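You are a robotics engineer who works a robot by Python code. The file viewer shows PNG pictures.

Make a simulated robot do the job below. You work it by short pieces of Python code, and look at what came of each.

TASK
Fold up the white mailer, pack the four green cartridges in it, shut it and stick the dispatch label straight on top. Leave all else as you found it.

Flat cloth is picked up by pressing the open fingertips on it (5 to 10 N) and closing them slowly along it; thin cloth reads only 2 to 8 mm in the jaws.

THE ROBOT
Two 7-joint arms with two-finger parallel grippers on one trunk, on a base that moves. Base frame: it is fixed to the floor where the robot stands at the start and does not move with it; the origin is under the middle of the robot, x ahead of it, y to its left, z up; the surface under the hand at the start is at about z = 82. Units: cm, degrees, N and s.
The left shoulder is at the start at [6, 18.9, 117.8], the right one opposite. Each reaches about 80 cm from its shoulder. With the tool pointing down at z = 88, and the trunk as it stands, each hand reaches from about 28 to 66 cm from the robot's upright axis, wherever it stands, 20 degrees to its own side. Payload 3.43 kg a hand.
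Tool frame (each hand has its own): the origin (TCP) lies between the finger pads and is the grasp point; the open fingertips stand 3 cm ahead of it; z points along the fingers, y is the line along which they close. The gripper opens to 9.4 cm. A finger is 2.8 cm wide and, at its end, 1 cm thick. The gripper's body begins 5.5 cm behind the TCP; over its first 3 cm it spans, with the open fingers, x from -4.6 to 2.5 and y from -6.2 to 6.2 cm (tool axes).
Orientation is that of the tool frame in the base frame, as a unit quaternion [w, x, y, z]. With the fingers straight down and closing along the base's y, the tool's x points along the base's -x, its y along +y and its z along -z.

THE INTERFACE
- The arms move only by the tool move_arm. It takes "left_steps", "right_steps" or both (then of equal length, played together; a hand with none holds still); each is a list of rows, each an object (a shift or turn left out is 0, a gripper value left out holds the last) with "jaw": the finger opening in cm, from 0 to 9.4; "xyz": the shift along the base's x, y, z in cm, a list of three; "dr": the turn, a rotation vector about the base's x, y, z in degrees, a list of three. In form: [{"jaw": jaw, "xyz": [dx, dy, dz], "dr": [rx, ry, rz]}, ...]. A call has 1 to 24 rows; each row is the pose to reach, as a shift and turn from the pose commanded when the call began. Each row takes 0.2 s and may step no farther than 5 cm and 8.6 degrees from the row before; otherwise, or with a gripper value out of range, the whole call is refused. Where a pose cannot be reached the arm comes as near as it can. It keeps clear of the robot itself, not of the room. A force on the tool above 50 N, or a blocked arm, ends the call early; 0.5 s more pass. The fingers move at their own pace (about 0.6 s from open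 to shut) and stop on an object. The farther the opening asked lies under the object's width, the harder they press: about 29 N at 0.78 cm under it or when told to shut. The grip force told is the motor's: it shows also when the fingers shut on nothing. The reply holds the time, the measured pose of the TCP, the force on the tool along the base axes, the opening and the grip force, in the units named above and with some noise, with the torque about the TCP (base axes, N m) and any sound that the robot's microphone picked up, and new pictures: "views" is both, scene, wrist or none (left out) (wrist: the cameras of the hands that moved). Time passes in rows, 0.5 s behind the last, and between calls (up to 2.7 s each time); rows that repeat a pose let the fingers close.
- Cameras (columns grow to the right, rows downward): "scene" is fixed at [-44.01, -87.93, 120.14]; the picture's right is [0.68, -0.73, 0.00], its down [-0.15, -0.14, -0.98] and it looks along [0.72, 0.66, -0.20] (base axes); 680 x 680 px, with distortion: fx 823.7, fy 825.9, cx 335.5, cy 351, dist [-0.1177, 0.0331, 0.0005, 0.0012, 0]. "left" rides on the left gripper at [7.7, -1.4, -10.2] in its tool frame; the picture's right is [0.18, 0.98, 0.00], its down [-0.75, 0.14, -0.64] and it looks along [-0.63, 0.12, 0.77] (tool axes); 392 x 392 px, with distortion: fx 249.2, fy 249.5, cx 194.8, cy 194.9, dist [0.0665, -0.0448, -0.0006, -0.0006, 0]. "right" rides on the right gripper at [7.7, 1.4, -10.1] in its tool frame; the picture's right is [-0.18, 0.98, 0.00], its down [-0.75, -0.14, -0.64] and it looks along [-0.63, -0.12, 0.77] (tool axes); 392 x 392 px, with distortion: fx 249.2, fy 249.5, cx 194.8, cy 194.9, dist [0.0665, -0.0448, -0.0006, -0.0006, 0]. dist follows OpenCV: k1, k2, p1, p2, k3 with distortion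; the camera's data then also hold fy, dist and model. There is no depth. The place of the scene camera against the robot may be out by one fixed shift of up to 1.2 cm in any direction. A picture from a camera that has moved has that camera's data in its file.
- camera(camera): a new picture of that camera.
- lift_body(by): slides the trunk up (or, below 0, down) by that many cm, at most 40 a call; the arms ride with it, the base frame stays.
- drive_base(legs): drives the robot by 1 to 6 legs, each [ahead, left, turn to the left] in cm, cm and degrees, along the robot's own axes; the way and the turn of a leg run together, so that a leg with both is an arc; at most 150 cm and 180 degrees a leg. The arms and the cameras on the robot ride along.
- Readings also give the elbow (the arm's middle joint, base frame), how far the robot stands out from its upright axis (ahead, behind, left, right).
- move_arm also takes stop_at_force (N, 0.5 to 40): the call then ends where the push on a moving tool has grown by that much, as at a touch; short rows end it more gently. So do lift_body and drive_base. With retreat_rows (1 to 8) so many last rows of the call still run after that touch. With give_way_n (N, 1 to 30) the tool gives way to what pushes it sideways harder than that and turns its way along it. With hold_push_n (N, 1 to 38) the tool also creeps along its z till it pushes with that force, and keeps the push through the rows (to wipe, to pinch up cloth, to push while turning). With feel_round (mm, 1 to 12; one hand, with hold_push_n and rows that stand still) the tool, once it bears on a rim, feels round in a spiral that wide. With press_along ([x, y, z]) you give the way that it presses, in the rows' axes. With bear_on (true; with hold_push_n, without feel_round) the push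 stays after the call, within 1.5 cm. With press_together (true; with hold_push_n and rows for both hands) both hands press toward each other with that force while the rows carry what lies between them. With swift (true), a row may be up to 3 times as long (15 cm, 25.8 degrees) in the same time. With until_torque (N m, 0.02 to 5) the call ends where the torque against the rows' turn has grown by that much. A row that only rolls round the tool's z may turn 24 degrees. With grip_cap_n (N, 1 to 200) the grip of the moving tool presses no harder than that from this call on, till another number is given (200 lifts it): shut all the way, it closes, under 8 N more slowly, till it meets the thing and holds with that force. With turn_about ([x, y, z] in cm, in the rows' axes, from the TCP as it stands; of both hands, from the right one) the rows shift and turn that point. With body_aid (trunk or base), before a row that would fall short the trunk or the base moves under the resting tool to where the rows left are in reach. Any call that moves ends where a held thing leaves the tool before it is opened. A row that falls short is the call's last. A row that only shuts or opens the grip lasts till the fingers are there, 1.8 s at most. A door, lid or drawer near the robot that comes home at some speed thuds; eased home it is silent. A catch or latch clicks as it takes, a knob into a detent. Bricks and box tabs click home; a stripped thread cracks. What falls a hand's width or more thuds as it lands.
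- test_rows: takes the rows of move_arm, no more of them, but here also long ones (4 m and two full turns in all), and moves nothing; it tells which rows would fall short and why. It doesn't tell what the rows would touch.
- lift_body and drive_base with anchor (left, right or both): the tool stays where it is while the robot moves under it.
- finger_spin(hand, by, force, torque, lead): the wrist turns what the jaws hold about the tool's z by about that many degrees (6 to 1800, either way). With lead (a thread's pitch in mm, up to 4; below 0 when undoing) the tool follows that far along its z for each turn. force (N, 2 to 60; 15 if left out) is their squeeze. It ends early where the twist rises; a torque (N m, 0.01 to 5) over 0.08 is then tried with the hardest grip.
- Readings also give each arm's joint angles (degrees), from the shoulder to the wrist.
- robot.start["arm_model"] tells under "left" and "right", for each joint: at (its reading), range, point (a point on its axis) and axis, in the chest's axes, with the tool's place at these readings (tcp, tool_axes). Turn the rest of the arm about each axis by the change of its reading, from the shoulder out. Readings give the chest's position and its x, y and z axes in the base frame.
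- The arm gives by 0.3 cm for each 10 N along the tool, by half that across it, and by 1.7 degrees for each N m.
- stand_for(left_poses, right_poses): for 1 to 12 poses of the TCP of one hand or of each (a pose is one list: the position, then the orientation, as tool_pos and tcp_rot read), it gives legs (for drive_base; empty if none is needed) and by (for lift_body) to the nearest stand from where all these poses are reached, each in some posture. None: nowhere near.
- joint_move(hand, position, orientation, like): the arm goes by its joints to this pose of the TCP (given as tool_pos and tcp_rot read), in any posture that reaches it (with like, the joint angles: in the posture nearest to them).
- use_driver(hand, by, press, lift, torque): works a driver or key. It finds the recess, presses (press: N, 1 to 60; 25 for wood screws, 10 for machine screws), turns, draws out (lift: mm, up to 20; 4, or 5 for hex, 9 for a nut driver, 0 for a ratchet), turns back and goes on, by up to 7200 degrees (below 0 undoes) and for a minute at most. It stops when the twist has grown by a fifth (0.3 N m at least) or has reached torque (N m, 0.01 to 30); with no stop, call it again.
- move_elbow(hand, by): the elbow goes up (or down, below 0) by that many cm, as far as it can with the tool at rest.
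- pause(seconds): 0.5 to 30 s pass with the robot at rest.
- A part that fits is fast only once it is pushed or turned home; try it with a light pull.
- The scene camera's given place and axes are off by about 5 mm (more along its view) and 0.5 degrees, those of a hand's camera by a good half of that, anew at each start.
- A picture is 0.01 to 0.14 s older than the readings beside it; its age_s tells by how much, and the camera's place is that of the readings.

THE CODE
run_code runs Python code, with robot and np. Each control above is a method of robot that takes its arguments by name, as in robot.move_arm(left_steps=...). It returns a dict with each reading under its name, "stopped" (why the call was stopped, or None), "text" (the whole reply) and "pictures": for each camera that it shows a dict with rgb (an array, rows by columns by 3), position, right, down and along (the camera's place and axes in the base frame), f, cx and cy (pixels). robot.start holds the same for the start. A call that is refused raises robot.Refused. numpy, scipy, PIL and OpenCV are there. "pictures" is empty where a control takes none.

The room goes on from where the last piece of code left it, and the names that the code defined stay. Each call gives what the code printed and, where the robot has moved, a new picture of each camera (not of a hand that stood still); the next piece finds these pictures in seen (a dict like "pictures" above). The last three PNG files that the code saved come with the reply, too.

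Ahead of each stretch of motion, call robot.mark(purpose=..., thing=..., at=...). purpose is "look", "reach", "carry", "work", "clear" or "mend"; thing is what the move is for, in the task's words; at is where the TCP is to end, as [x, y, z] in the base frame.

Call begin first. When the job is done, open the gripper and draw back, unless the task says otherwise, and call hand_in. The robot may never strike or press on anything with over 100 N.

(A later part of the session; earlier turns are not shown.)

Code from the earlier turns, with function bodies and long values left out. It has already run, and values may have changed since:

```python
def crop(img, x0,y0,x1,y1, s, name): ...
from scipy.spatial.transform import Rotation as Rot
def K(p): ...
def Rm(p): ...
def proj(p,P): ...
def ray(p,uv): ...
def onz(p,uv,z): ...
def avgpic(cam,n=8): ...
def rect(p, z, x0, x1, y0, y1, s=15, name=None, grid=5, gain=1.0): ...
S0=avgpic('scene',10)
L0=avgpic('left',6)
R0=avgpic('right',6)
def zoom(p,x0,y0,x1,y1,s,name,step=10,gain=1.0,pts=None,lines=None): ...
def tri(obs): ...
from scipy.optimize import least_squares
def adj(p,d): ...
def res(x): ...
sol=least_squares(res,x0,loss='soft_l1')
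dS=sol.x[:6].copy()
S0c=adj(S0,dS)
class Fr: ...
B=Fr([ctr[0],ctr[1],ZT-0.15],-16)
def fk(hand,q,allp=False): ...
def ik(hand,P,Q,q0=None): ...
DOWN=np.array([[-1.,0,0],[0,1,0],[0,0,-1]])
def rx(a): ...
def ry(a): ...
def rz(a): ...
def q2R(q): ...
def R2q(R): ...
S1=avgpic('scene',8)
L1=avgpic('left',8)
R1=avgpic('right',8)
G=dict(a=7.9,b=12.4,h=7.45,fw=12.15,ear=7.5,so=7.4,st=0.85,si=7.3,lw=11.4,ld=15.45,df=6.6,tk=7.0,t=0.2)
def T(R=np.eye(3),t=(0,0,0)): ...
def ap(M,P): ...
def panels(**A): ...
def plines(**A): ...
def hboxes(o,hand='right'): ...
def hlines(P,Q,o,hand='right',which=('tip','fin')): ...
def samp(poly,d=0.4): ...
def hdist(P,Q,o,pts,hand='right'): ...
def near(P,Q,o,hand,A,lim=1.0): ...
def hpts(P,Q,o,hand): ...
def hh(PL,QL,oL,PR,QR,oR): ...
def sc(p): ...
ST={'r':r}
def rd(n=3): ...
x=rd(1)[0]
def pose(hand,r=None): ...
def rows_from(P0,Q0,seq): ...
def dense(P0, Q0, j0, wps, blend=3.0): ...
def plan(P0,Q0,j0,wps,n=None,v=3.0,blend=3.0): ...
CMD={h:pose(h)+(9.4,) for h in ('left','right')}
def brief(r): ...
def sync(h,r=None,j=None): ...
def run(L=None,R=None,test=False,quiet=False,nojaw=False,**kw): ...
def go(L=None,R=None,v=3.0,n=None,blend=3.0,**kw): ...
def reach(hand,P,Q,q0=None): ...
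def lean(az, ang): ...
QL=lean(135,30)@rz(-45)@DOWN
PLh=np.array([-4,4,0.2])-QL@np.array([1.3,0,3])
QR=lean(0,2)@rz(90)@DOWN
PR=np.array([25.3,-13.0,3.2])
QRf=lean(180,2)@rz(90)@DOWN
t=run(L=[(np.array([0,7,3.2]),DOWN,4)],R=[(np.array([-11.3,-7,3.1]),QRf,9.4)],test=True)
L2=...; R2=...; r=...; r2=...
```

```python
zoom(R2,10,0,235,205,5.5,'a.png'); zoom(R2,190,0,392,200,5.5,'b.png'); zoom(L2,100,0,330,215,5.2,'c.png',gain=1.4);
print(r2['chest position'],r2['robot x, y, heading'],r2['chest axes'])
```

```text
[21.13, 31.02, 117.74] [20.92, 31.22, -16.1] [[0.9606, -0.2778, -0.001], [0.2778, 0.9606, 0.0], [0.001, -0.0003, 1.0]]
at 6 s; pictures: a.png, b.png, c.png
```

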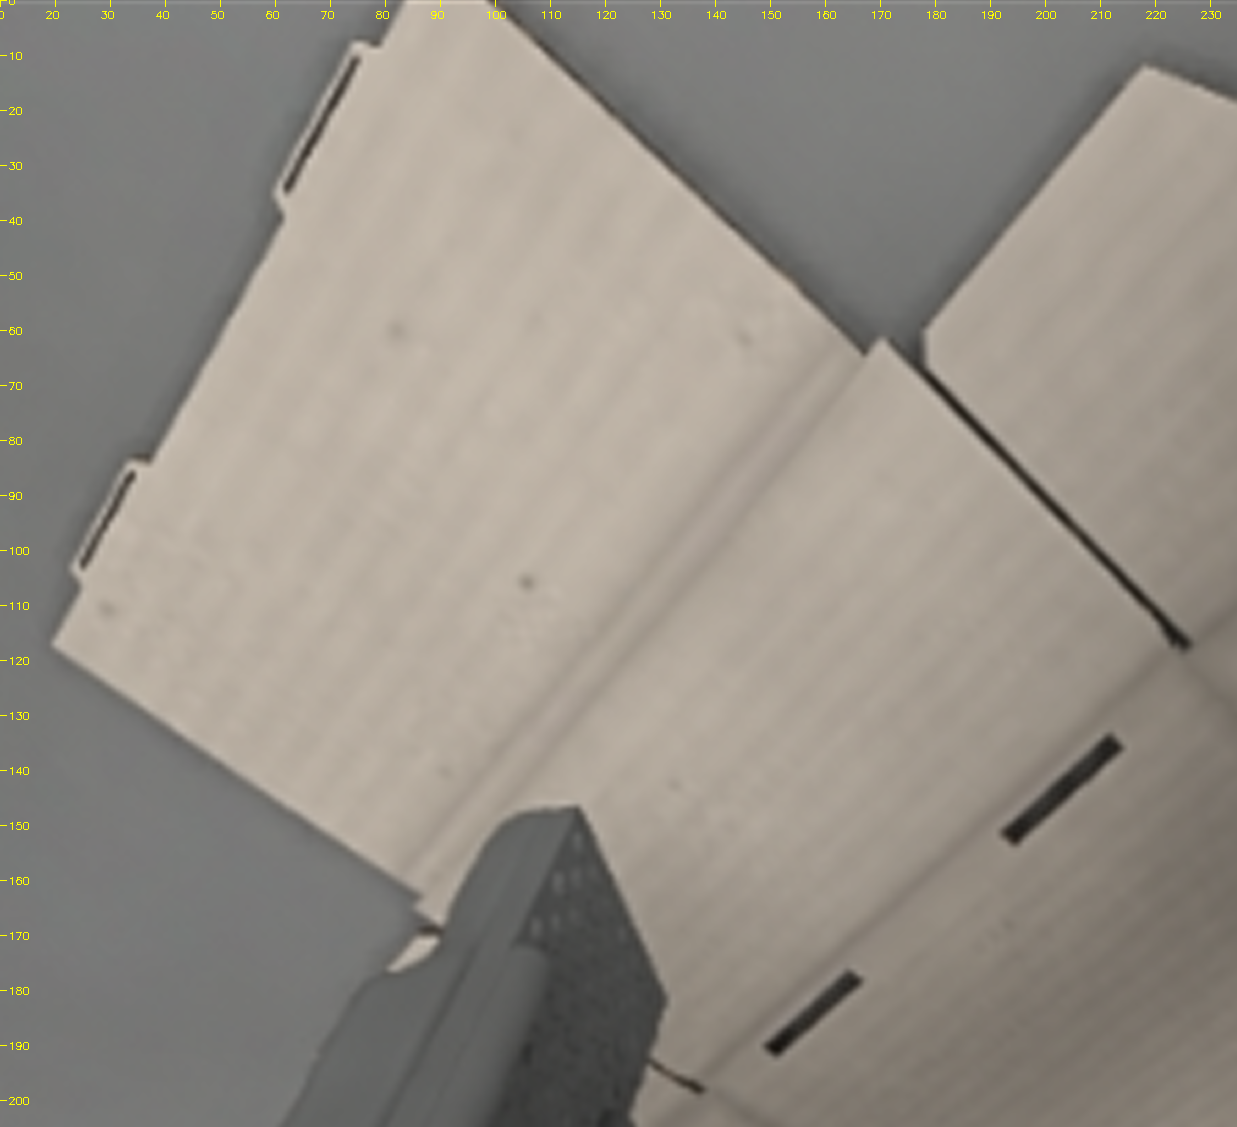

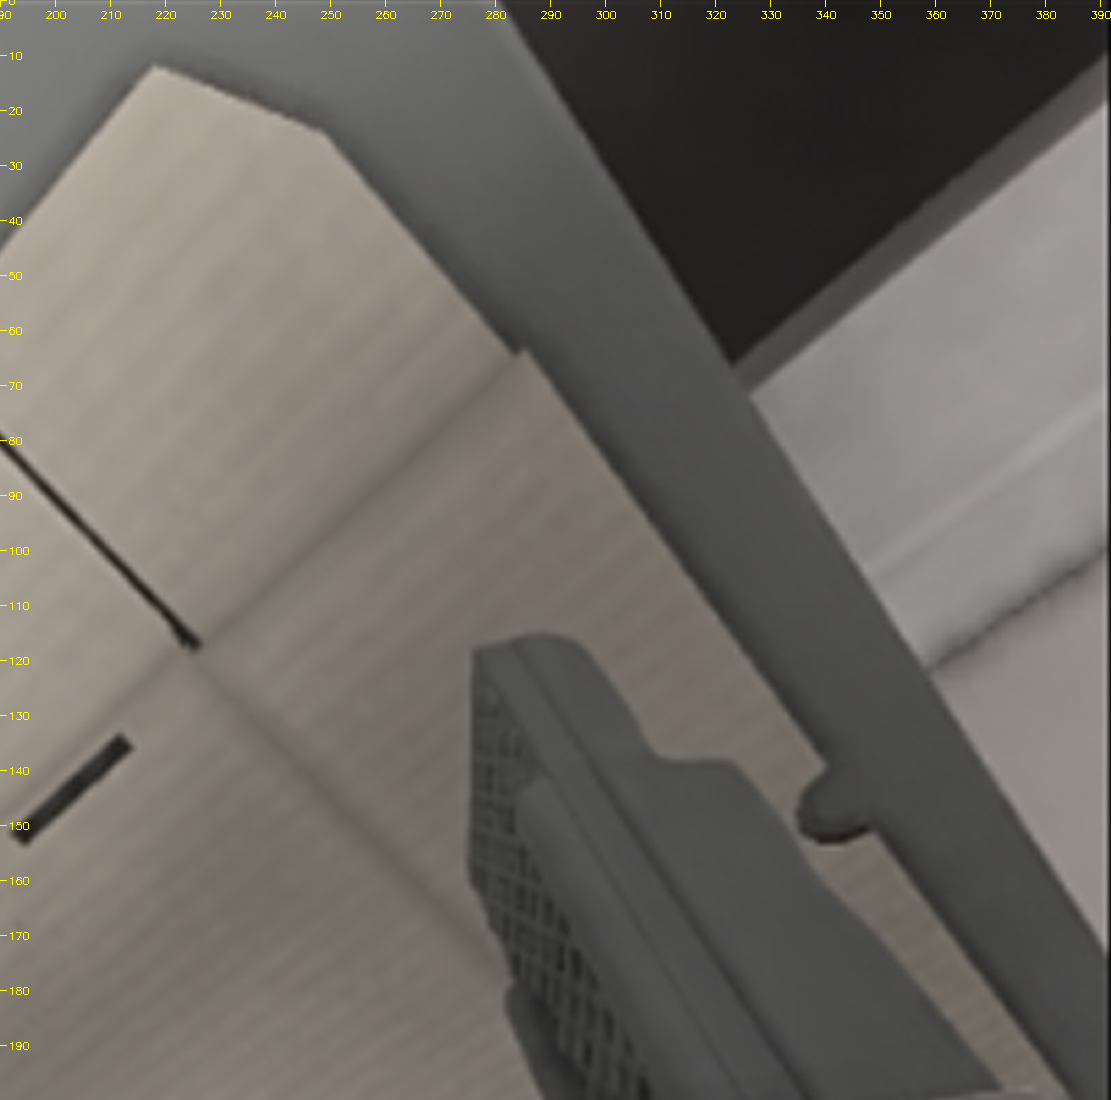

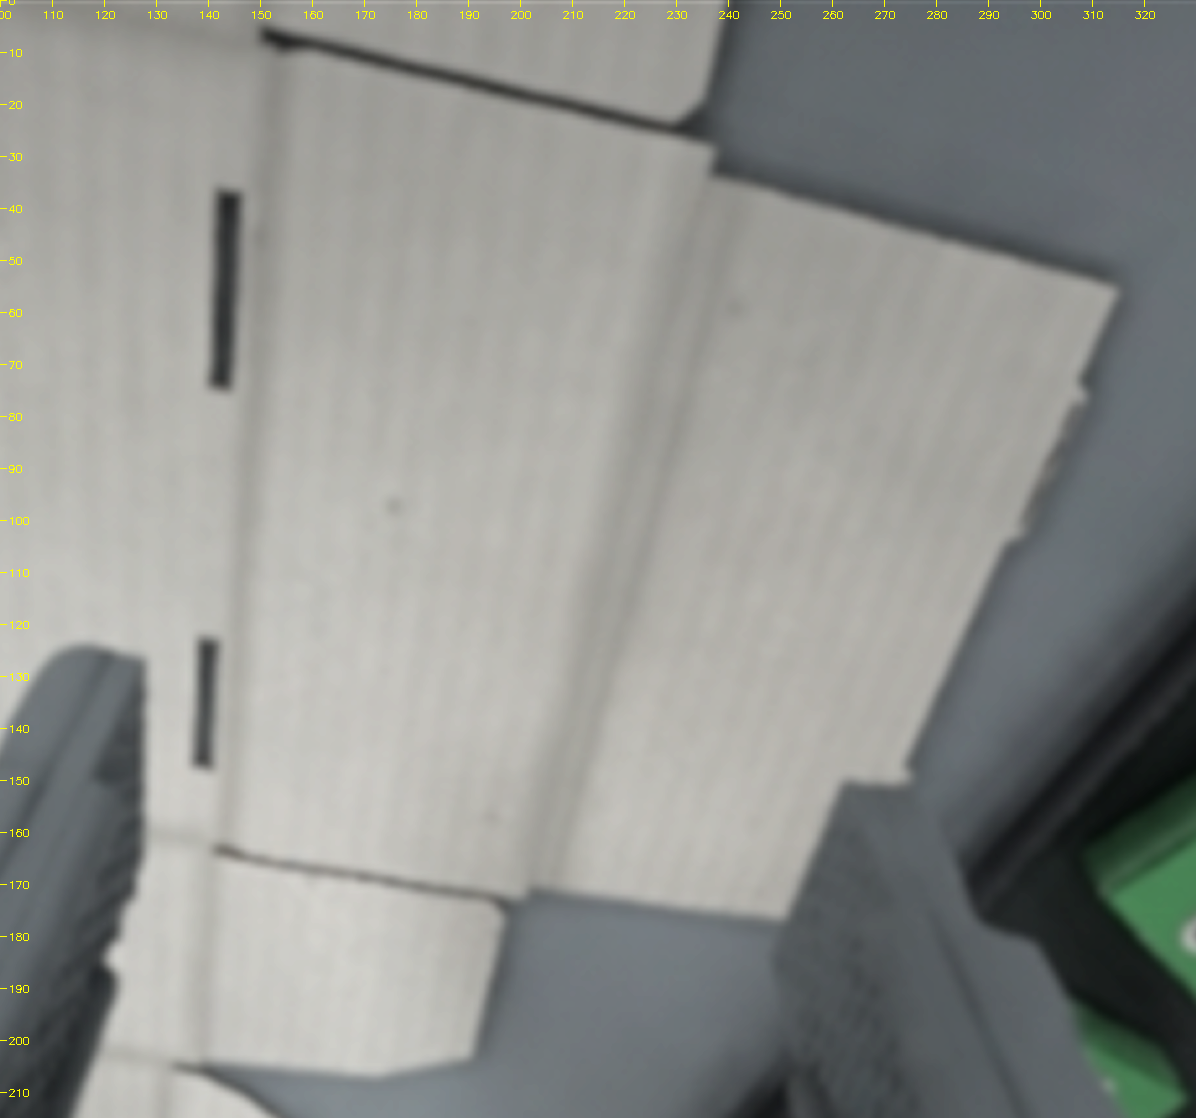

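```python
def adjc(p,d):
    # offset in the camera's own axes
    R=Rm(p); q=dict(p); q['position']=p['position']+d[:3]@R
    Rn=Rot.from_rotvec(np.radians(d[3:6])).as_matrix()@R
    q['right'],q['down'],q['along']=Rn; return q
feat={'so':(6.0,11.8),'si':(2.7,11.8),'slit':(8.05,12.15),'oc':(7.85,19.9),'ic':(7.45,28),'e1':(13.7,19.65),'e2':(15,17.2),'wc':(15.35,12.15),'n':(15.35,1.0)}
OBS=[('R2','so',-1,-1,(212.8,134.6)),('R2','si',-1,-1,(193.2,152.5)),('R2','si',1,-1,(165.4,177.3)),('R2','so',1,-1,(149.8,191)),('R2','slit',-1,-1,(225.8,117.6)),('R2','slit',1,-1,(137.8,198.4)),
('R2','oc',-1,-1,(170.3,61.0)),('R2','oc',1,-1,(85,165)),('R2','ic',1,-1,(19.2,117.2)),('R2','e1',-1,-1,(218,11.7)),('R2','e2',-1,-1,(248.7,23.6)),('R2','wc',-1,-1,(285.6,63.2)),('R2','n',-1,-1,(340.4,139.5)),('R2','n',-1,1,(348.7,151.2)),
('L2','so',-1,1,(144,36.6)),('L2','si',-1,1,(142.3,74.8)),('L2','si',1,1,(140,122.6)),('L2','so',1,1,(138.8,147.7)),('L2','slit',-1,1,(150.2,6.5)),('L2','slit',1,1,(141.2,163.2)),('L2','oc',-1,1,(237.7,28)),('L2','oc',1,1,(201,173)),('L2','ic',-1,1,(315.2,55)),('L2','e1',1,1,(190.7,203.3)),('L2','e2',1,1,(173,207)),
('L0','so',-1,1,(121,194.5)),('L0','si',-1,1,(116,207)),('L0','slit',-1,1,(127.5,185.5)),('L0','ic',-1,1,(209,219.3)),('L0','e2',-1,1,(172,166.3)),('L0','e1',-1,1,(183,178)),('L0','n',-1,-1,(42.5,108.5)),('L0','n',-1,1,(60,116.3)),('L0','wc',-1,1,(141.5,150.5)),
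('L1','ic',1,1,(75.8,134)),('L1','e1',1,1,(22.5,162.8)),('R1','ic',-1,-1,(338.7,11.2)),('R1','ic',1,-1,(320.5,138)),('R1','e1',1,-1,(373.3,164)),
('S','so',-1,1,(219.5,389)),('S','si',-1,1,(233.5,387.3)),('S','si',1,1,(256.5,383.8)),('S','so',1,1,(271,381.8)),('S','so',-1,-1,(274,420.5)),('S','si',-1,-1,(290,417.7)),('S','si',1,-1,(315.7,413.1)),('S','so',1,-1,(332.2,410)),
('S','slit',-1,1,(207,390.8)),('S','slit',-1,-1,(263,423.5)),('S','slit',1,-1,(343.5,408.7)),('S','ic',-1,1,(182,373.8)),('S','ic',-1,-1,(312,448)),('S','ic',1,-1,(390.5,433)),('S','ic',1,1,(245.5,365.5)),('S','e1',1,-1,(393,414.2)),('S','e1',-1,1,(167,386.5))]
TIE=[[('L1',(155.8,100)),('L2',(381,149.3))],[('L1',(129.5,132.2)),('L2',(332.3,179))],[('L1',(127.3,166.2)),('L2',(364,232))],
[('R0',(360.5,145.3)),('R1',(146.3,136.5)),('S',(434,435))],[('R1',(211.3,109.7)),('S',(393.4,421.7))],[('R1',(242,190)),('S',(444,405.7))],[('R1',(188.3,206.3)),('S',(485.5,416.2))],
[('R0',(210.5,137.8)),('R1',(34,161)),('S',(530,489.5))],[('R0',(215,107.5)),('R1',(15,135)),('S',(506.5,496))]]
VW=dict(S=S0,L0=L0,L1=L1,L2=L2,R0=R0,R1=R1,R2=R2); vn=['L0','L1','L2','R0','R1','R2']
FT={'L':([(-1,4.69),(1,4.69),(1,-4.69)],None)}
def camtool(hand):
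    s=1 if hand=='right' else -1
    return
st0=robot.start
def tool0(h): return np.array(st0[h+'_tool_pos']),q2R(st0[h+'_tcp_rot'])
def unpack(x):
    return dict(S=x[:6],L=x[6:12],R=x[12:18],B=x[18:22],zi=x[22:24],w=x[24],f=dict(zip(feat,x[25:43].reshape(-1,2))),v=x[43:79].reshape(-1,6),tie=x[79:].reshape(-1,3))
def res(x,show=False):
    u=unpack(x); cams={'S':adj(S0,u['S'])}
    for i,n in enumerate(vn): cams[n]=adjc(adjc(VW[n],u[n[0]]),u['v'][i])
    F=Fr(u['B'][:3],u['B'][3])
    out=[u['S'][:3]/0.9,u['S'][3:]/0.4,u['L'][:3]/0.25,u['L'][3:]/0.3,u['R'][:3]/0.25,u['R'][3:]/0.3,(u['v']/[.05,.05,.05,.07,.07,.07]).ravel(),u['zi']/0.5,[(u['w']-1.35)/0.1]]
    for n,k,sx,sy,uv in OBS:
        z=u['zi'][0 if sy>0 else 1] if k=='ic' else 0
        e=proj(cams[n],F.w([sx*u['f'][k][0],sy*u['f'][k][1],z]))[0]-uv; out.append(e/0.6)
        if show and np.abs(e).max()>0.9: print(n,k,sx,sy,e)
    for P,ob in zip(u['tie'],TIE):
        for n,uv in ob:
            e=proj(cams[n],P)[0]-uv; out.append(e/0.7)
            if show and np.abs(e).max()>0.9: print('tie',n,uv,e)
    w=u['w']; P,Q=tool0('right'); Fp=[P+Q@np.array([a*w,b*4.69,3]) for a,b in ((1,1),(-1,1),(1,-1),(-1,-1))]
    e=proj(cams['R0'],Fp)-[(275.9,117.6),(275.1,160),(115.2,146.5),(131.3,181.3)]; out.append(e.ravel()/1.0)
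    if show: print('tipsR',e.ravel())
    e=proj(cams['S'],Fp[:3])-[(467.3,379),(480.3,375),(544,393.7)]; out.append(e.ravel()/0.8)
    if show: print('tipsS',e.ravel())
    P,Q=tool0('left'); Fp=[P+Q@np.array([a*w,b*4.69,3]) for a,b in ((1,-1),(1,1),(-1,1))]
    e=proj(cams['L0'],Fp)-[(116,123.5),(274,151.5),(258.3,186)]; out.append(e.ravel()/1.5)
    if show: print('tipsL',e.ravel())
    return np.concatenate([np.ravel(o) for o in out])
x0=np.r_[dS,np.zeros(12),B.o+[0,0,.15],-16,0,0,1.35,np.array(list(feat.values())).ravel(),np.zeros(36),np.concatenate([tri([((S0c if n=='S' else VW[n]),uv) for n,uv in ob])[0] for ob in TIE])]
so=least_squares(res,x0,loss='soft_l1'); u=unpack(so.x); res(so.x,True)
for k in u: print(k,u[k])
```

```text
tie L1 (127.3, 166.2) [-0.18  6.05]
tie L2 (364, 232) [ 0.17 -1.66]
tie S (393.4, 421.7) [-1.02  0.22]
tipsR [-0.66  0.16 -0.67 -0.92  0.82 -0.07  0.63  0.58]
tipsS [ 0.53 -0.2   0.84 -0.64 -1.23 -0.21]
tipsL [-0.76  0.29  0.11 -0.33  0.1  -0.01]
S [-0.86 -0.87 -0.23 -0.22  0.72  0.07]
L [ 0.03 -0.12 -0.49  0.    0.14  0.14]
R [-0.05  0.19 -0.14  0.11  0.22 -0.26]
B [ 55.85  20.79  78.01 -16.12]
zi [-0.02  0.03]
w 1.3535957277841861
f {'so': array([ 5.79, 11.91]), 'si': array([ 2.55, 11.9 ]), 'slit': array([ 8.07, 12.31]), 'oc': array([ 8.04, 20.14]), 'ic': array([ 7.33, 28.03]), 'e1': array([13.6 , 19.71]), 'e2': array([14.87, 17.24]), 'wc': array([15.41, 12.27]), 'n': array([15.41,  1.07])}
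v [[-0.04 -0.   -0.02 -0.    0.05  0.01]
 [ 0.01  0.01  0.    0.01 -0.01 -0.01]
 [ 0.03 -0.02  0.01 -0.01 -0.02  0.01]
 [ 0.06  0.02  0.05  0.03 -0.05  0.  ]
 [-0.    0.03 -0.09  0.01  0.01 -0.02]
 [-0.05 -0.06  0.01 -0.04  0.05  0.01]]
tie [[ 66.26  58.04  80.27]
 [ 69.98  53.84  80.24]
 [ 71.5   54.58  87.22]
 [ 41.07 -27.    85.22]
 [ 41.62 -19.38  85.31]
 [ 52.94 -20.17  85.37]
 [ 52.38 -27.79  85.34]
 [ 38.42 -43.23  82.43]
 [ 34.82 -42.18  82.45]]
at 6 s; pictures: none, as the robot has not moved
```

```python
TIE.pop(2); x0=np.delete(so.x,[85,86,87]); so=least_squares(res,x0,loss='soft_l1'); u=unpack(so.x)
print({k:u[k] for k in ('S','L','R','B','f')})
CAL={'left':u['L'].copy(),'right':u['R'].copy()}; dS=u['S'].copy()
def rebase(newB):
    global B
    for h in CMD:
        P,Q,j=CMD[h]; CMD[h]=(newB.l(B.w(P)),newB.R.T@B.R@Q,j)
    B=newB
rebase(Fr([u['B'][0],u['B'][1],u['B'][2]-0.2],u['B'][3]))
G.update(a=7.95,b=12.5,h=7.45,fw=12.27,ear=7.43,so=7.5,st=0.65,si=7.38)
def cam(name,n=5):
    p=avgpic(name,n)
    return B.cam(adj(p,dS) if name=='scene' else adjc(p,CAL[name]))
sync('left'); sync('right')
rect(B.cam(adj(S1,dS)),0.2,-22,42,-32,32,17,'a.png',gain=1.3)
# near fingertip's pad face 0.5 cm before the edge
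tipN=np.array([-15.41-0.5,-7,1.2]); PRf=tipN-QRf@np.array([0,4.69,3]); print(QRf[:,1],PRf)
robot.mark(purpose='reach',thing='white mailer',at=B.w(PRf-[0,0,1.2]).tolist())
r=go(L=[([0,7,4.2],DOWN,5)],R=[(PRf,QRf,9.4)],v=3)
print(r['chest position'])
pr=cam('right'); zoom(pr,0,0,392,280,3,'b.png',lines=plines()+hlines(*pose('right'),9.38,which=('tip',)))
pl=cam('left'); zoom(pl,0,0,392,280,3,'c.png',lines=plines());
```

```text
{'S': array([-0.89, -0.87, -0.21, -0.22,  0.73,  0.06]), 'L': array([ 0.01, -0.13, -0.49,  0.03,  0.09,  0.08]), 'R': array([-0.04,  0.19, -0.13,  0.11,  0.22, -0.26]), 'B': array([ 55.87,  20.8 ,  78.  , -16.13]), 'f': {'so': array([ 5.79, 11.91]), 'si': array([ 2.56, 11.91]), 'slit': array([ 8.08, 12.31]), 'oc': array([ 8.04, 20.15]), 'ic': array([ 7.33, 28.04]), 'e1': array([13.61, 19.72]), 'e2': array([14.88, 17.24]), 'wc': array([15.42, 12.28]), 'n': array([15.43,  1.07])}}
[-1.    0.   -0.03] [-11.33  -7.     4.36]
t=8.8 stopped=None
 left P=[0.12 6.81 4.29] z=[ 0.  0. -1.] y=[0. 1. 0.] F=[ 0.7  0.1 -0.6] T=[-0.    0.01 -0.02] open=4.97 grip=0.1
 right P=[-11.3   -6.87   4.45] z=[ 0.03  0.   -1.  ] y=[-1.    0.01 -0.03] F=[-0.32  0.74  0.3 ] T=[0.02 0.02 0.  ] open=9.38 grip=0.1
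 left joints allow a turn about the tool's z of: [190.0, -150.0] | right joints allow a turn about the tool's z of: [360.0, -110.0]
[21.18, 31.01, 117.74]
at 9 s; pictures: scene, right, left, a.png, b.png, c.png
```

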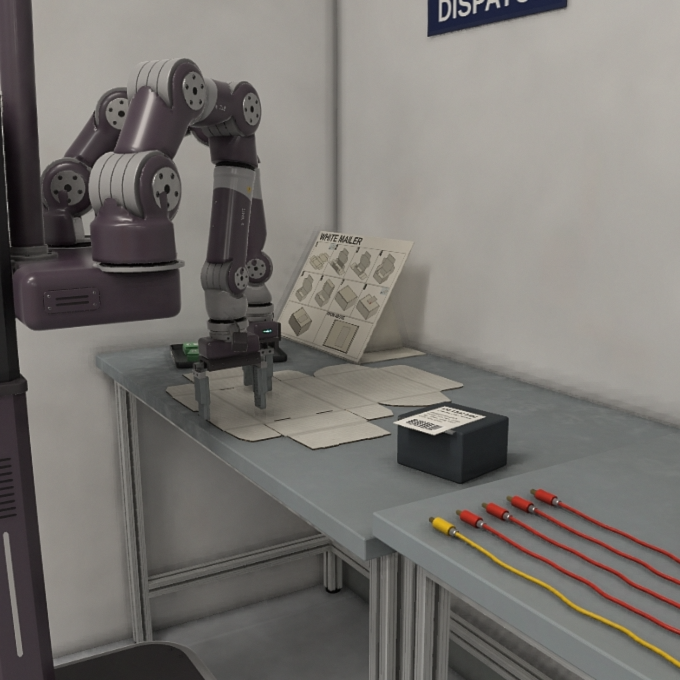

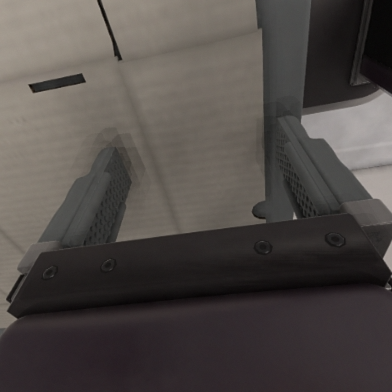

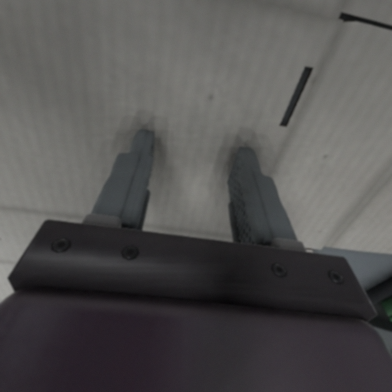

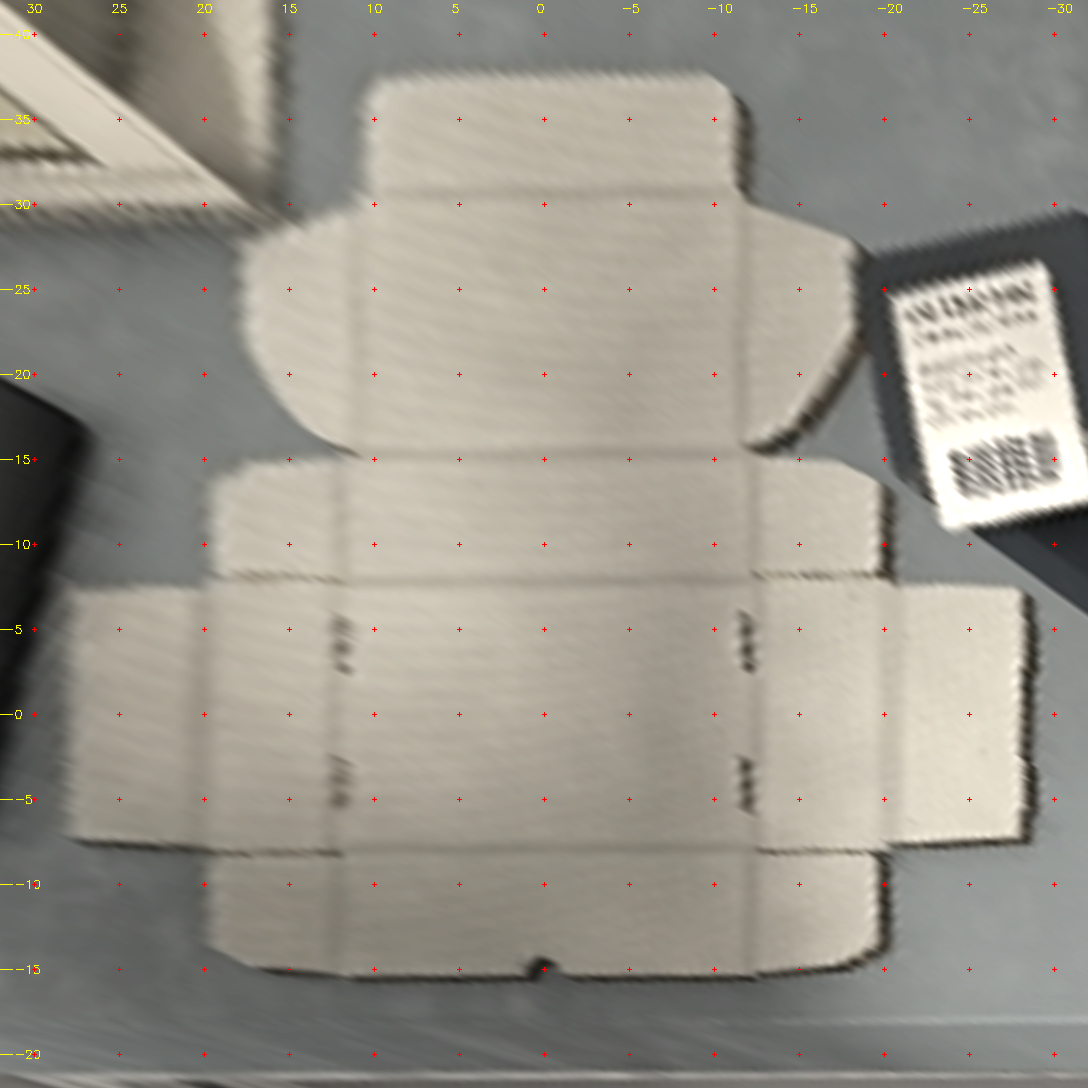

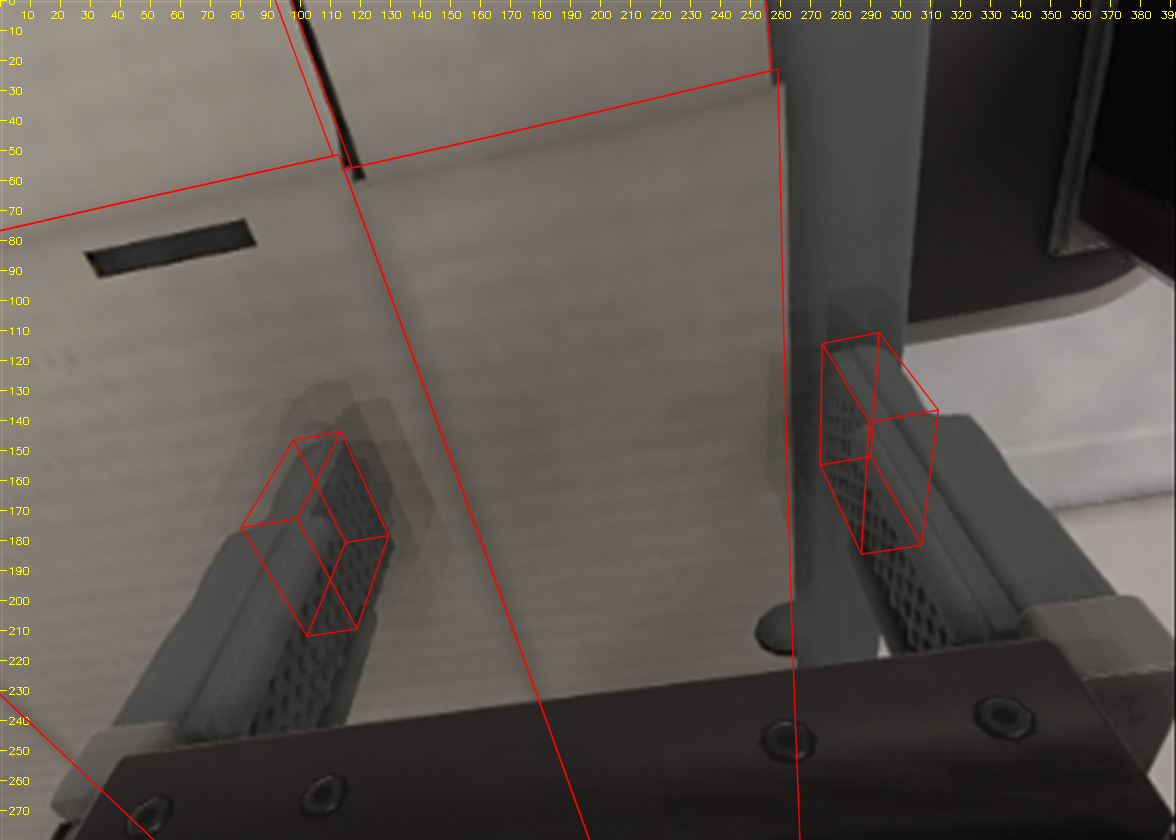

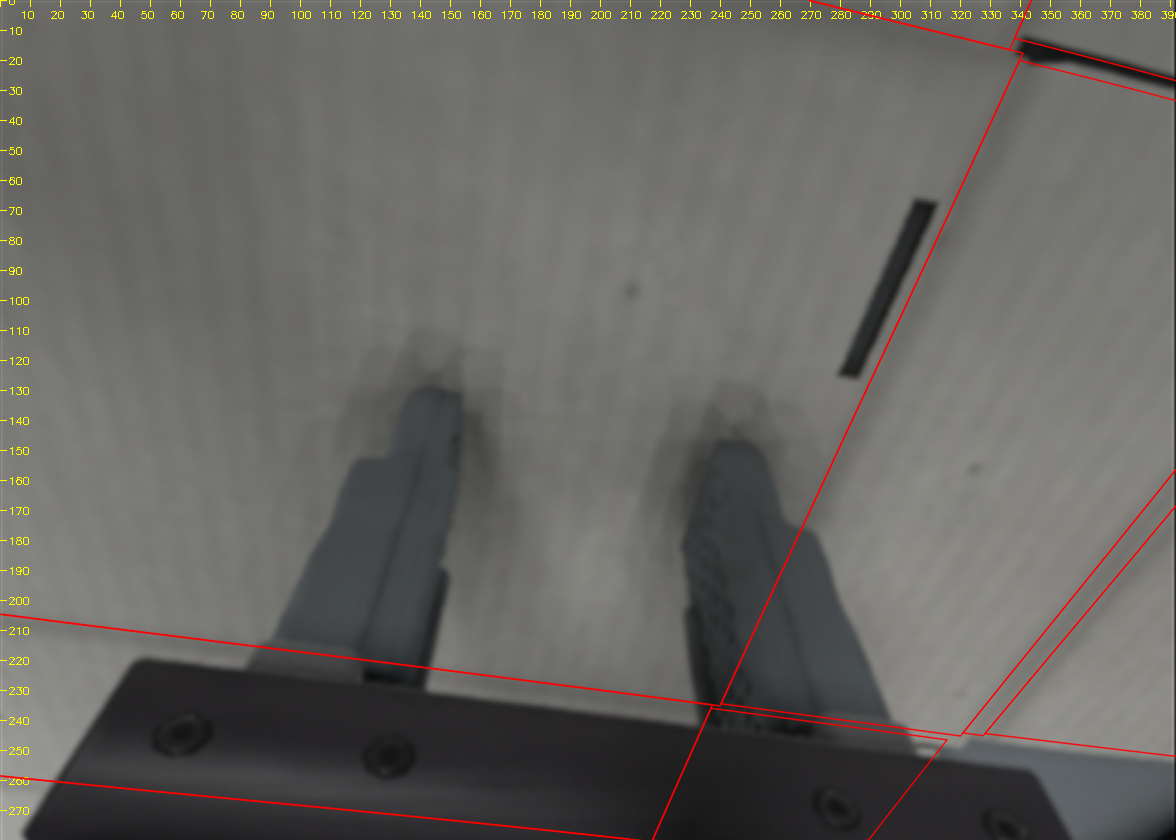

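```python
MNT={}
for h,p in (('left',L2),('right',R2)):
    P=np.array(r2[h+'_tool_pos']); Q=q2R(r2[h+'_tcp_rot']); q=r2['pictures'].get(h) if r2['pictures'] else None
for h in ('left','right'):
    P,Q=tool0(h); p=robot.start['pictures'][h]
    MNT[h]=(Q.T@(p['position']-P),Q.T@Rm(p).T); print(MNT[h][0],MNT[h][1].T)
def now(h,n=4):
    p=avgpic(h,n); Q=Rm(p).T@MNT[h][1].T; P=p['position']-Q@MNT[h][0]
    return B.l(P),B.R.T@Q
print(now('left'),now('right'))
robot.mark(purpose='work',thing='white mailer',at=B.w([0,7,3.2]).tolist())
P,Q,j=CMD['left']
r=run(L=[(P,Q,None)]*9,hold_push_n=18,bear_on=True)
```

```text
[ 7.67 -1.35 -9.97] [[ 0.18  0.98 -0.  ]
 [-0.75  0.14 -0.64]
 [-0.63  0.12  0.76]]
[  7.89   1.4  -10.28] [[-0.18  0.98  0.  ]
 [-0.76 -0.14 -0.64]
 [-0.63 -0.12  0.77]]
(array([0.06, 6.85, 4.51]), array([[-1.  , -0.  , -0.  ],
       [-0.  ,  1.  , -0.01],
       [ 0.  , -0.01, -1.  ]])) (array([-11.43,  -6.57,   4.44]), array([[-0.01, -1.  ,  0.03],
       [-1.  ,  0.01,  0.01],
       [-0.01, -0.03, -1.  ]]))
t=10.7 stopped=None
 left P=[0.14 6.82 3.41] z=[ 0.  0. -1.] y=[0. 1. 0.] F=[-2.5   1.46 17.4 ] T=[0.04 0.06 0.01] open=4.97 grip=0.2
 right P=[-11.43  -6.94   4.54] z=[ 0.03  0.   -1.  ] y=[-1.    0.   -0.03] F=[-0.17  0.58  0.7 ] T=[0.03 0.01 0.03] open=9.38 grip=0.1
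 left_mean force: [-1.68, 1.82, 14.49] | right_mean force: [-0.08, 0.02, -0.28] | left joints allow a turn about the tool's z of: [190.0, -310.0]
at 11 s; pictures: scene, left
```

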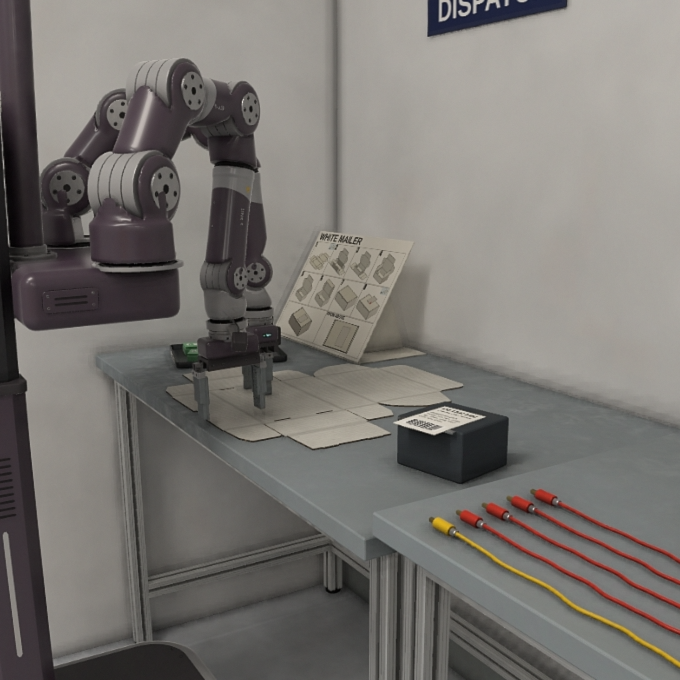

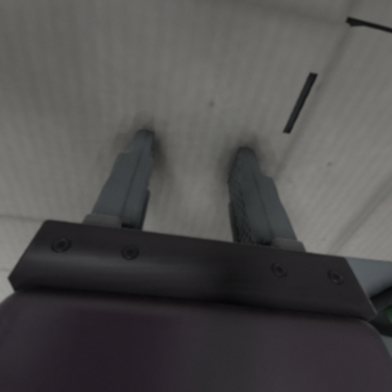

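```python
for h in ('left','right'):
    ps=[robot.camera(camera=h)['pictures'][h] for i in range(12)]
    X=np.array([np.r_[p['position'],p['along']*57.3] for p in ps]); print(h,X.mean(0),X.std(0))
    print(X[:4])
    P=np.array(r[h+'_tool_pos']); Q=q2R(r[h+'_tcp_rot']); print('mount',Q.T@(X.mean(0)[:3]-P))
for h,pp,rr in (('left',L0,st0),('right',R0,st0),('left',L2,r2),('right',R2,r2)):
    P=np.array(rr[h+'_tool_pos']); Q=q2R(rr[h+'_tcp_rot']); print(h,Q.T@(pp['position']-P),(Q.T@Rm(pp).T).T.round(3).tolist())
print(robot.camera(camera='left')['text'])
```

```text
left [ 50.13  28.17  91.39  36.61  -3.51 -43.94] [0. 0. 0. 0. 0. 0.]
[[ 50.13  28.17  91.39  36.61  -3.51 -43.94]
 [ 50.13  28.17  91.39  36.61  -3.51 -43.94]
 [ 50.13  28.17  91.39  36.61  -3.51 -43.94]
 [ 50.13  28.17  91.39  36.61  -3.51 -43.94]]
mount [  7.7   -1.34 -10.18]
right [ 39.08  10.35  92.31  18.02  32.64 -43.51] [0. 0. 0. 0. 0. 0.]
[[ 39.08  10.35  92.31  18.02  32.64 -43.51]
 [ 39.08  10.35  92.31  18.02  32.64 -43.51]
 [ 39.08  10.35  92.31  18.02  32.64 -43.51]
 [ 39.08  10.35  92.31  18.02  32.64 -43.51]]
mount [  7.74   1.45 -10.05]
left [ 7.67 -1.35 -9.97] [[0.184, 0.983, -0.004], [-0.752, 0.138, -0.644], [-0.633, 0.121, 0.765]]
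right [  7.89   1.4  -10.28] [[-0.184, 0.983, 0.001], [-0.756, -0.141, -0.639], [-0.628, -0.119, 0.769]]
left [  7.65  -1.44 -10.15] [[0.185, 0.983, 0.002], [-0.754, 0.143, -0.642], [-0.631, 0.117, 0.767]]
right [  7.62   1.61 -10.27] [[-0.183, 0.983, -0.0], [-0.754, -0.14, -0.641], [-0.631, -0.117, 0.767]]
taken
at 11 s; pictures: none, as the robot has not moved
```

```python
def orth(M): u_,s_,v_=np.linalg.svd(M); return u_@v_
MNT={'left':(np.array([7.68,-1.38,-10.15]),orth(np.array([[0.1843,0.983,0],[-0.7535,0.141,-0.642],[-0.631,0.1185,0.7665]])).T),
     'right':(np.array([7.73,1.42,-10.14]),orth(np.array([[-0.1843,0.983,0],[-0.7535,-0.141,-0.642],[-0.631,-0.1185,0.7665]])).T)}
def tcp_of(h,p):
    Q=Rm(p).T@MNT[h][1].T; return p['position']-Q@MNT[h][0],Q
def tool0(h): return tcp_of(h,{'left':L0,'right':R0}[h])
def now(h):
    P,Q=tcp_of(h,robot.camera(camera=h)['pictures'][h]); return B.l(P),B.R.T@Q
R3=avgpic('right',6); L3=avgpic('left',6)
zoom(R3,0,0,392,250,3.2,'a.png',gain=1.3); zoom(L3,200,0,392,200,5,'b.png',gain=1.4);
print(now('left'),now('right'))
```

```text
(array([0.12, 6.87, 3.44]), array([[-1., -0., -0.],
       [-0.,  1., -0.],
       [ 0., -0., -1.]])) (array([-11.47,  -6.93,   4.46]), array([[-0.  , -1.  ,  0.03],
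       [-1.  ,  0.  ,  0.  ],
       [-0.  , -0.03, -1.  ]]))
at 11 s; pictures: a.png, b.png
```

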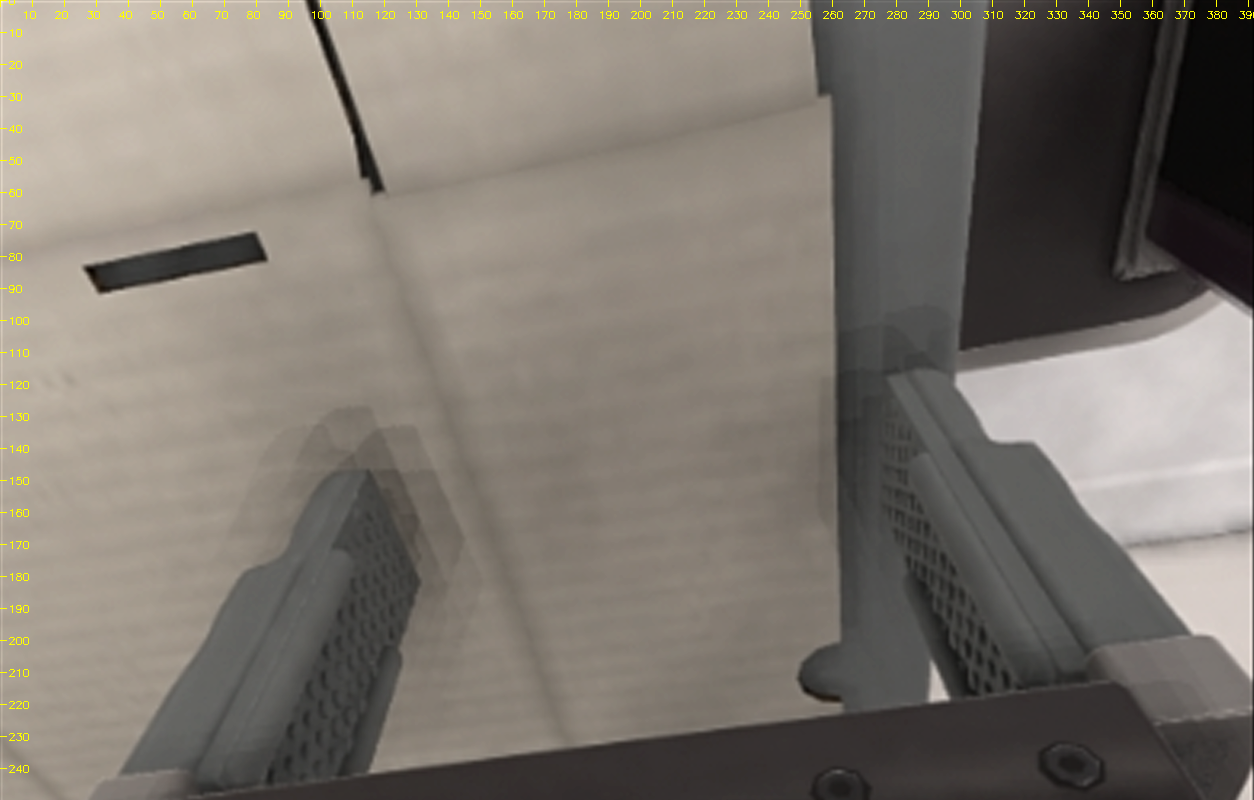

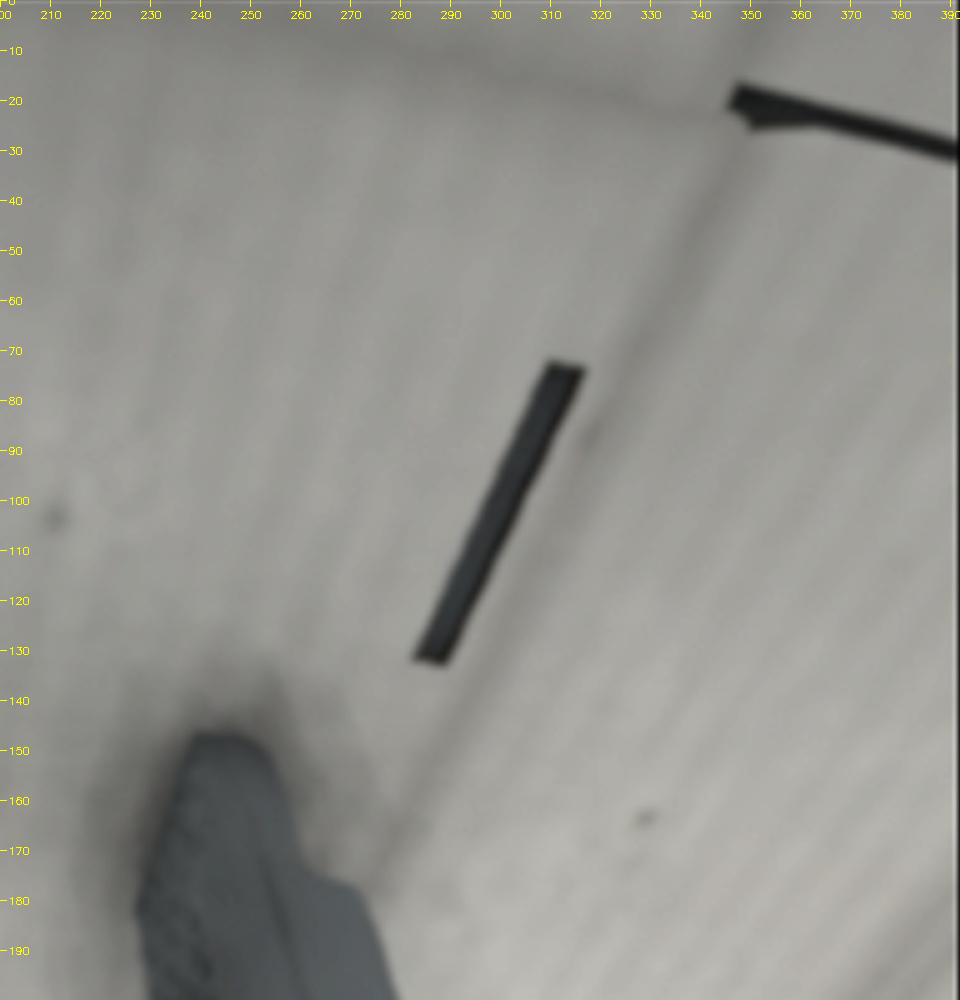

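```python
OBS+=[('R3','so',-1,-1,(81.6,76.8)),('R3','si',-1,-1,(28.5,87.3)),('R3','slit',-1,-1,(118.3,60.3)),('R3','wc',-1,-1,(259.5,29.7)),('R3','n',-1,-1,(262.2,201)),
      ('L3','so',-1,1,(313.5,72.6)),('L3','si',-1,1,(285.8,132.5)),('L3','slit',-1,1,(346.3,18.8))]
VW.update(R3=R3,L3=L3); vn=['L0','L1','L2','R0','R1','R2','R3','L3']
def unpack(x):
    return dict(S=x[:6],L=x[6:12],R=x[12:18],B=x[18:22],zi=x[22:24],w=x[24],f=dict(zip(feat,x[25:43].reshape(-1,2))),v=x[43:91].reshape(-1,6),tie=x[91:].reshape(-1,3))
x0=np.r_[so.x[:79],np.zeros(12),so.x[79:]]
so=least_squares(lambda x:np.r_[res(x),(x[20]-78.24)/0.07],x0,loss='soft_l1'); u=unpack(so.x); res(so.x,True)
for k in u: print(k,u[k])
CAL={'left':u['L'].copy(),'right':u['R'].copy()}; dS=u['S'].copy()
rebase(Fr([u['B'][0],u['B'][1],78.03],u['B'][3]))
print(now('left')[0],now('right')[0])
P,Q=now('right'); print('near tip',P+Q@[0,4.69,3],'far tip',P+Q@[0,-4.69,3])
```

```text
tie S (393.4, 421.7) [-1.1   0.22]
tipsR [-0.84 -0.2  -0.79 -1.31  0.65 -0.17  0.59  0.38]
tipsS [ 0.36 -0.21  0.65 -0.56 -1.32 -0.26]
tipsL [ 1.19  0.48 -0.69 -0.29 -0.39 -0.45]
S [-1.11 -0.78 -0.18 -0.22  0.68 -0.02]
L [ 0.11 -0.18 -0.62  0.15  0.28  0.18]
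R [-0.06  0.13 -0.34  0.21  0.31 -0.33]
B [ 55.81  20.74  78.13 -16.2 ]
zi [-0.04  0.04]
w 1.3543271096007228
f {'so': array([ 5.79, 11.93]), 'si': array([ 2.56, 11.93]), 'slit': array([ 8.08, 12.32]), 'oc': array([ 8.05, 20.17]), 'ic': array([ 7.33, 28.05]), 'e1': array([13.61, 19.73]), 'e2': array([14.88, 17.26]), 'wc': array([15.38, 12.31]), 'n': array([15.38,  1.07])}
v [[-0.03  0.01 -0.    0.01  0.05  0.02]
 [ 0.01  0.01  0.01  0.01 -0.02 -0.01]
 [-0.    0.01  0.01  0.01  0.   -0.  ]
 [ 0.04 -0.01  0.03  0.01 -0.05  0.  ]
 [-0.01  0.04 -0.06  0.02  0.03 -0.01]
 [-0.03 -0.04  0.04 -0.02  0.04 -0.01]
 [ 0.01  0.02 -0.03  0.   -0.01  0.01]
 [ 0.02 -0.05 -0.04 -0.03 -0.01 -0.  ]]
tie [[ 66.25  58.03  80.3 ]
 [ 69.96  53.82  80.3 ]
 [ 40.94 -27.02  85.32]
 [ 41.51 -19.39  85.42]
 [ 52.83 -20.21  85.48]
 [ 52.25 -27.83  85.46]
 [ 38.26 -43.27  82.54]
 [ 34.65 -42.21  82.56]]
[0.15 6.94 3.21] [-11.41  -6.87   4.23]
near tip [-16.    -6.86   1.08] far tip [-6.63 -6.85  1.38]
at 11 s; pictures: none, as the robot has not moved
```

```python
def sync(h,j=None):
    CMD[h]=now(h)+(CMD[h][2] if j is None else j,)
sync('right')
P0,Q0,_=CMD['right']; Qf=lean(180,2.8)@rz(90)@DOWN
def fromtip(tip,Q,o,s=1): return np.array(tip,float)-Q@np.array([0,s*o/2,3])
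zs=[0.7,0.45,0.3,0.22,0.16,0.10,0.04,-0.02,-0.08,-0.14,-0.2,-0.26,-0.32]
robot.mark(purpose='reach',thing='white mailer front wall',at=B.w(fromtip([-15.8,-6.9,0],Qf,9.38)).tolist())
r=run(R=[(fromtip([-15.8,-6.9,z],Qf,9.38),Qf,None) for z in zs],stop_at_force=1.5)
P,Q=now('right'); print('near tip',P+Q@[0,4.69,3],'far tip',P+Q@[0,-4.69,3])
```

```text
t=13.2 stopped=stopped in row 10 (right hand): the force on the tool changed by as much as was asked; the commanded pose now lies on the row's line, as far along as the tool got
 left P=[0.18 6.89 3.18] z=[ 0.  0. -1.] y=[0. 1. 0.] F=[-2.75  1.59 16.9 ] T=[ 0.04  0.09 -0.03] open=4.97 grip=0.0
 right P=[-11.3   -6.73   3.2 ] z=[ 0.04 -0.01 -1.  ] y=[-1.    0.   -0.04] F=[-0.42 -0.33  0.3 ] T=[-0.02 -0.02  0.03] open=9.38 grip=0.0
 right joints allow a turn about the tool's z of: [360.0, -110.0] | stopped in row 10 (right hand): the force on the tool changed by as much as was asked; the commanded pose now lies on the row's line, as far along as the tool got
near tip [-15.95  -6.66   0.07] far tip [-6.58 -6.66  0.49]
at 13 s; pictures: scene, right
```

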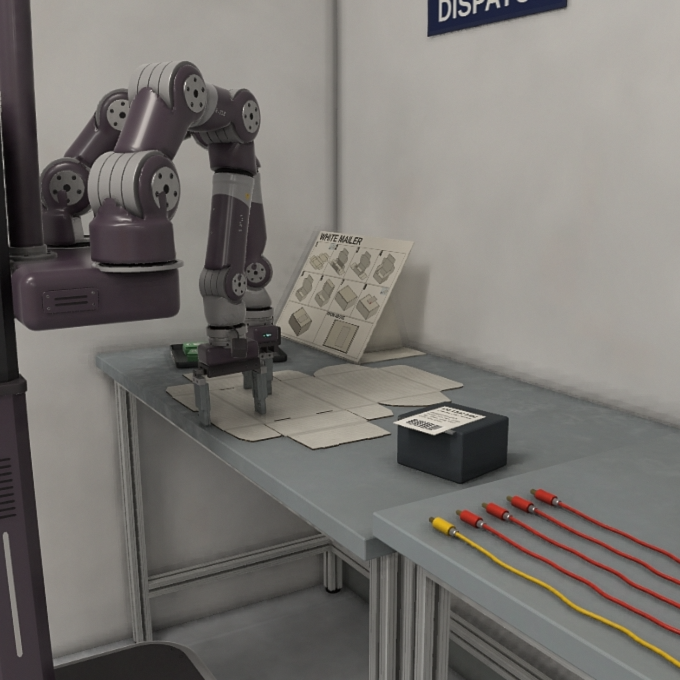

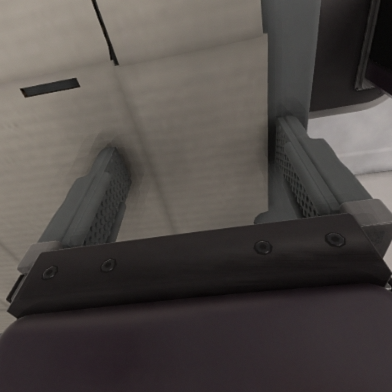

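```python
sync('right'); P,Q,_=CMD['right']
robot.mark(purpose='work',thing='white mailer front wall',at=B.w([-8,-7,9]).tolist())
r=run(R=[(P,Q,0)],grip_cap_n=3)
P,Q=now('right'); o=r['right_opening']; print('near tip',P+Q@[0,o/2,3],'far tip',P+Q@[0,-o/2,3])
```

```text
t=18.4 stopped=None
 left P=[0.18 6.84 3.22] z=[ 0.  0. -1.] y=[-0.  1.  0.] F=[ 0.15  0.56 17.6 ] T=[0.07 0.03 0.05] open=5.02 grip=0.4
 right P=[-11.42  -6.9    3.21] z=[ 0.04  0.   -1.  ] y=[-1.   -0.   -0.04] F=[-3.78 -2.04  0.6 ] T=[-0.06  0.11  0.12] open=7.21 grip=1.8
 left_mean force: [0.16, 0.76, 17.76] | right_mean force: [-3.34, -0.09, 0.23] | right joints allow a turn about the tool's z of: [360.0, -110.0]
near tip [-15.02  -6.84   0.01] far tip [-7.82 -6.81  0.33]
at 19 s; pictures: scene, right
```

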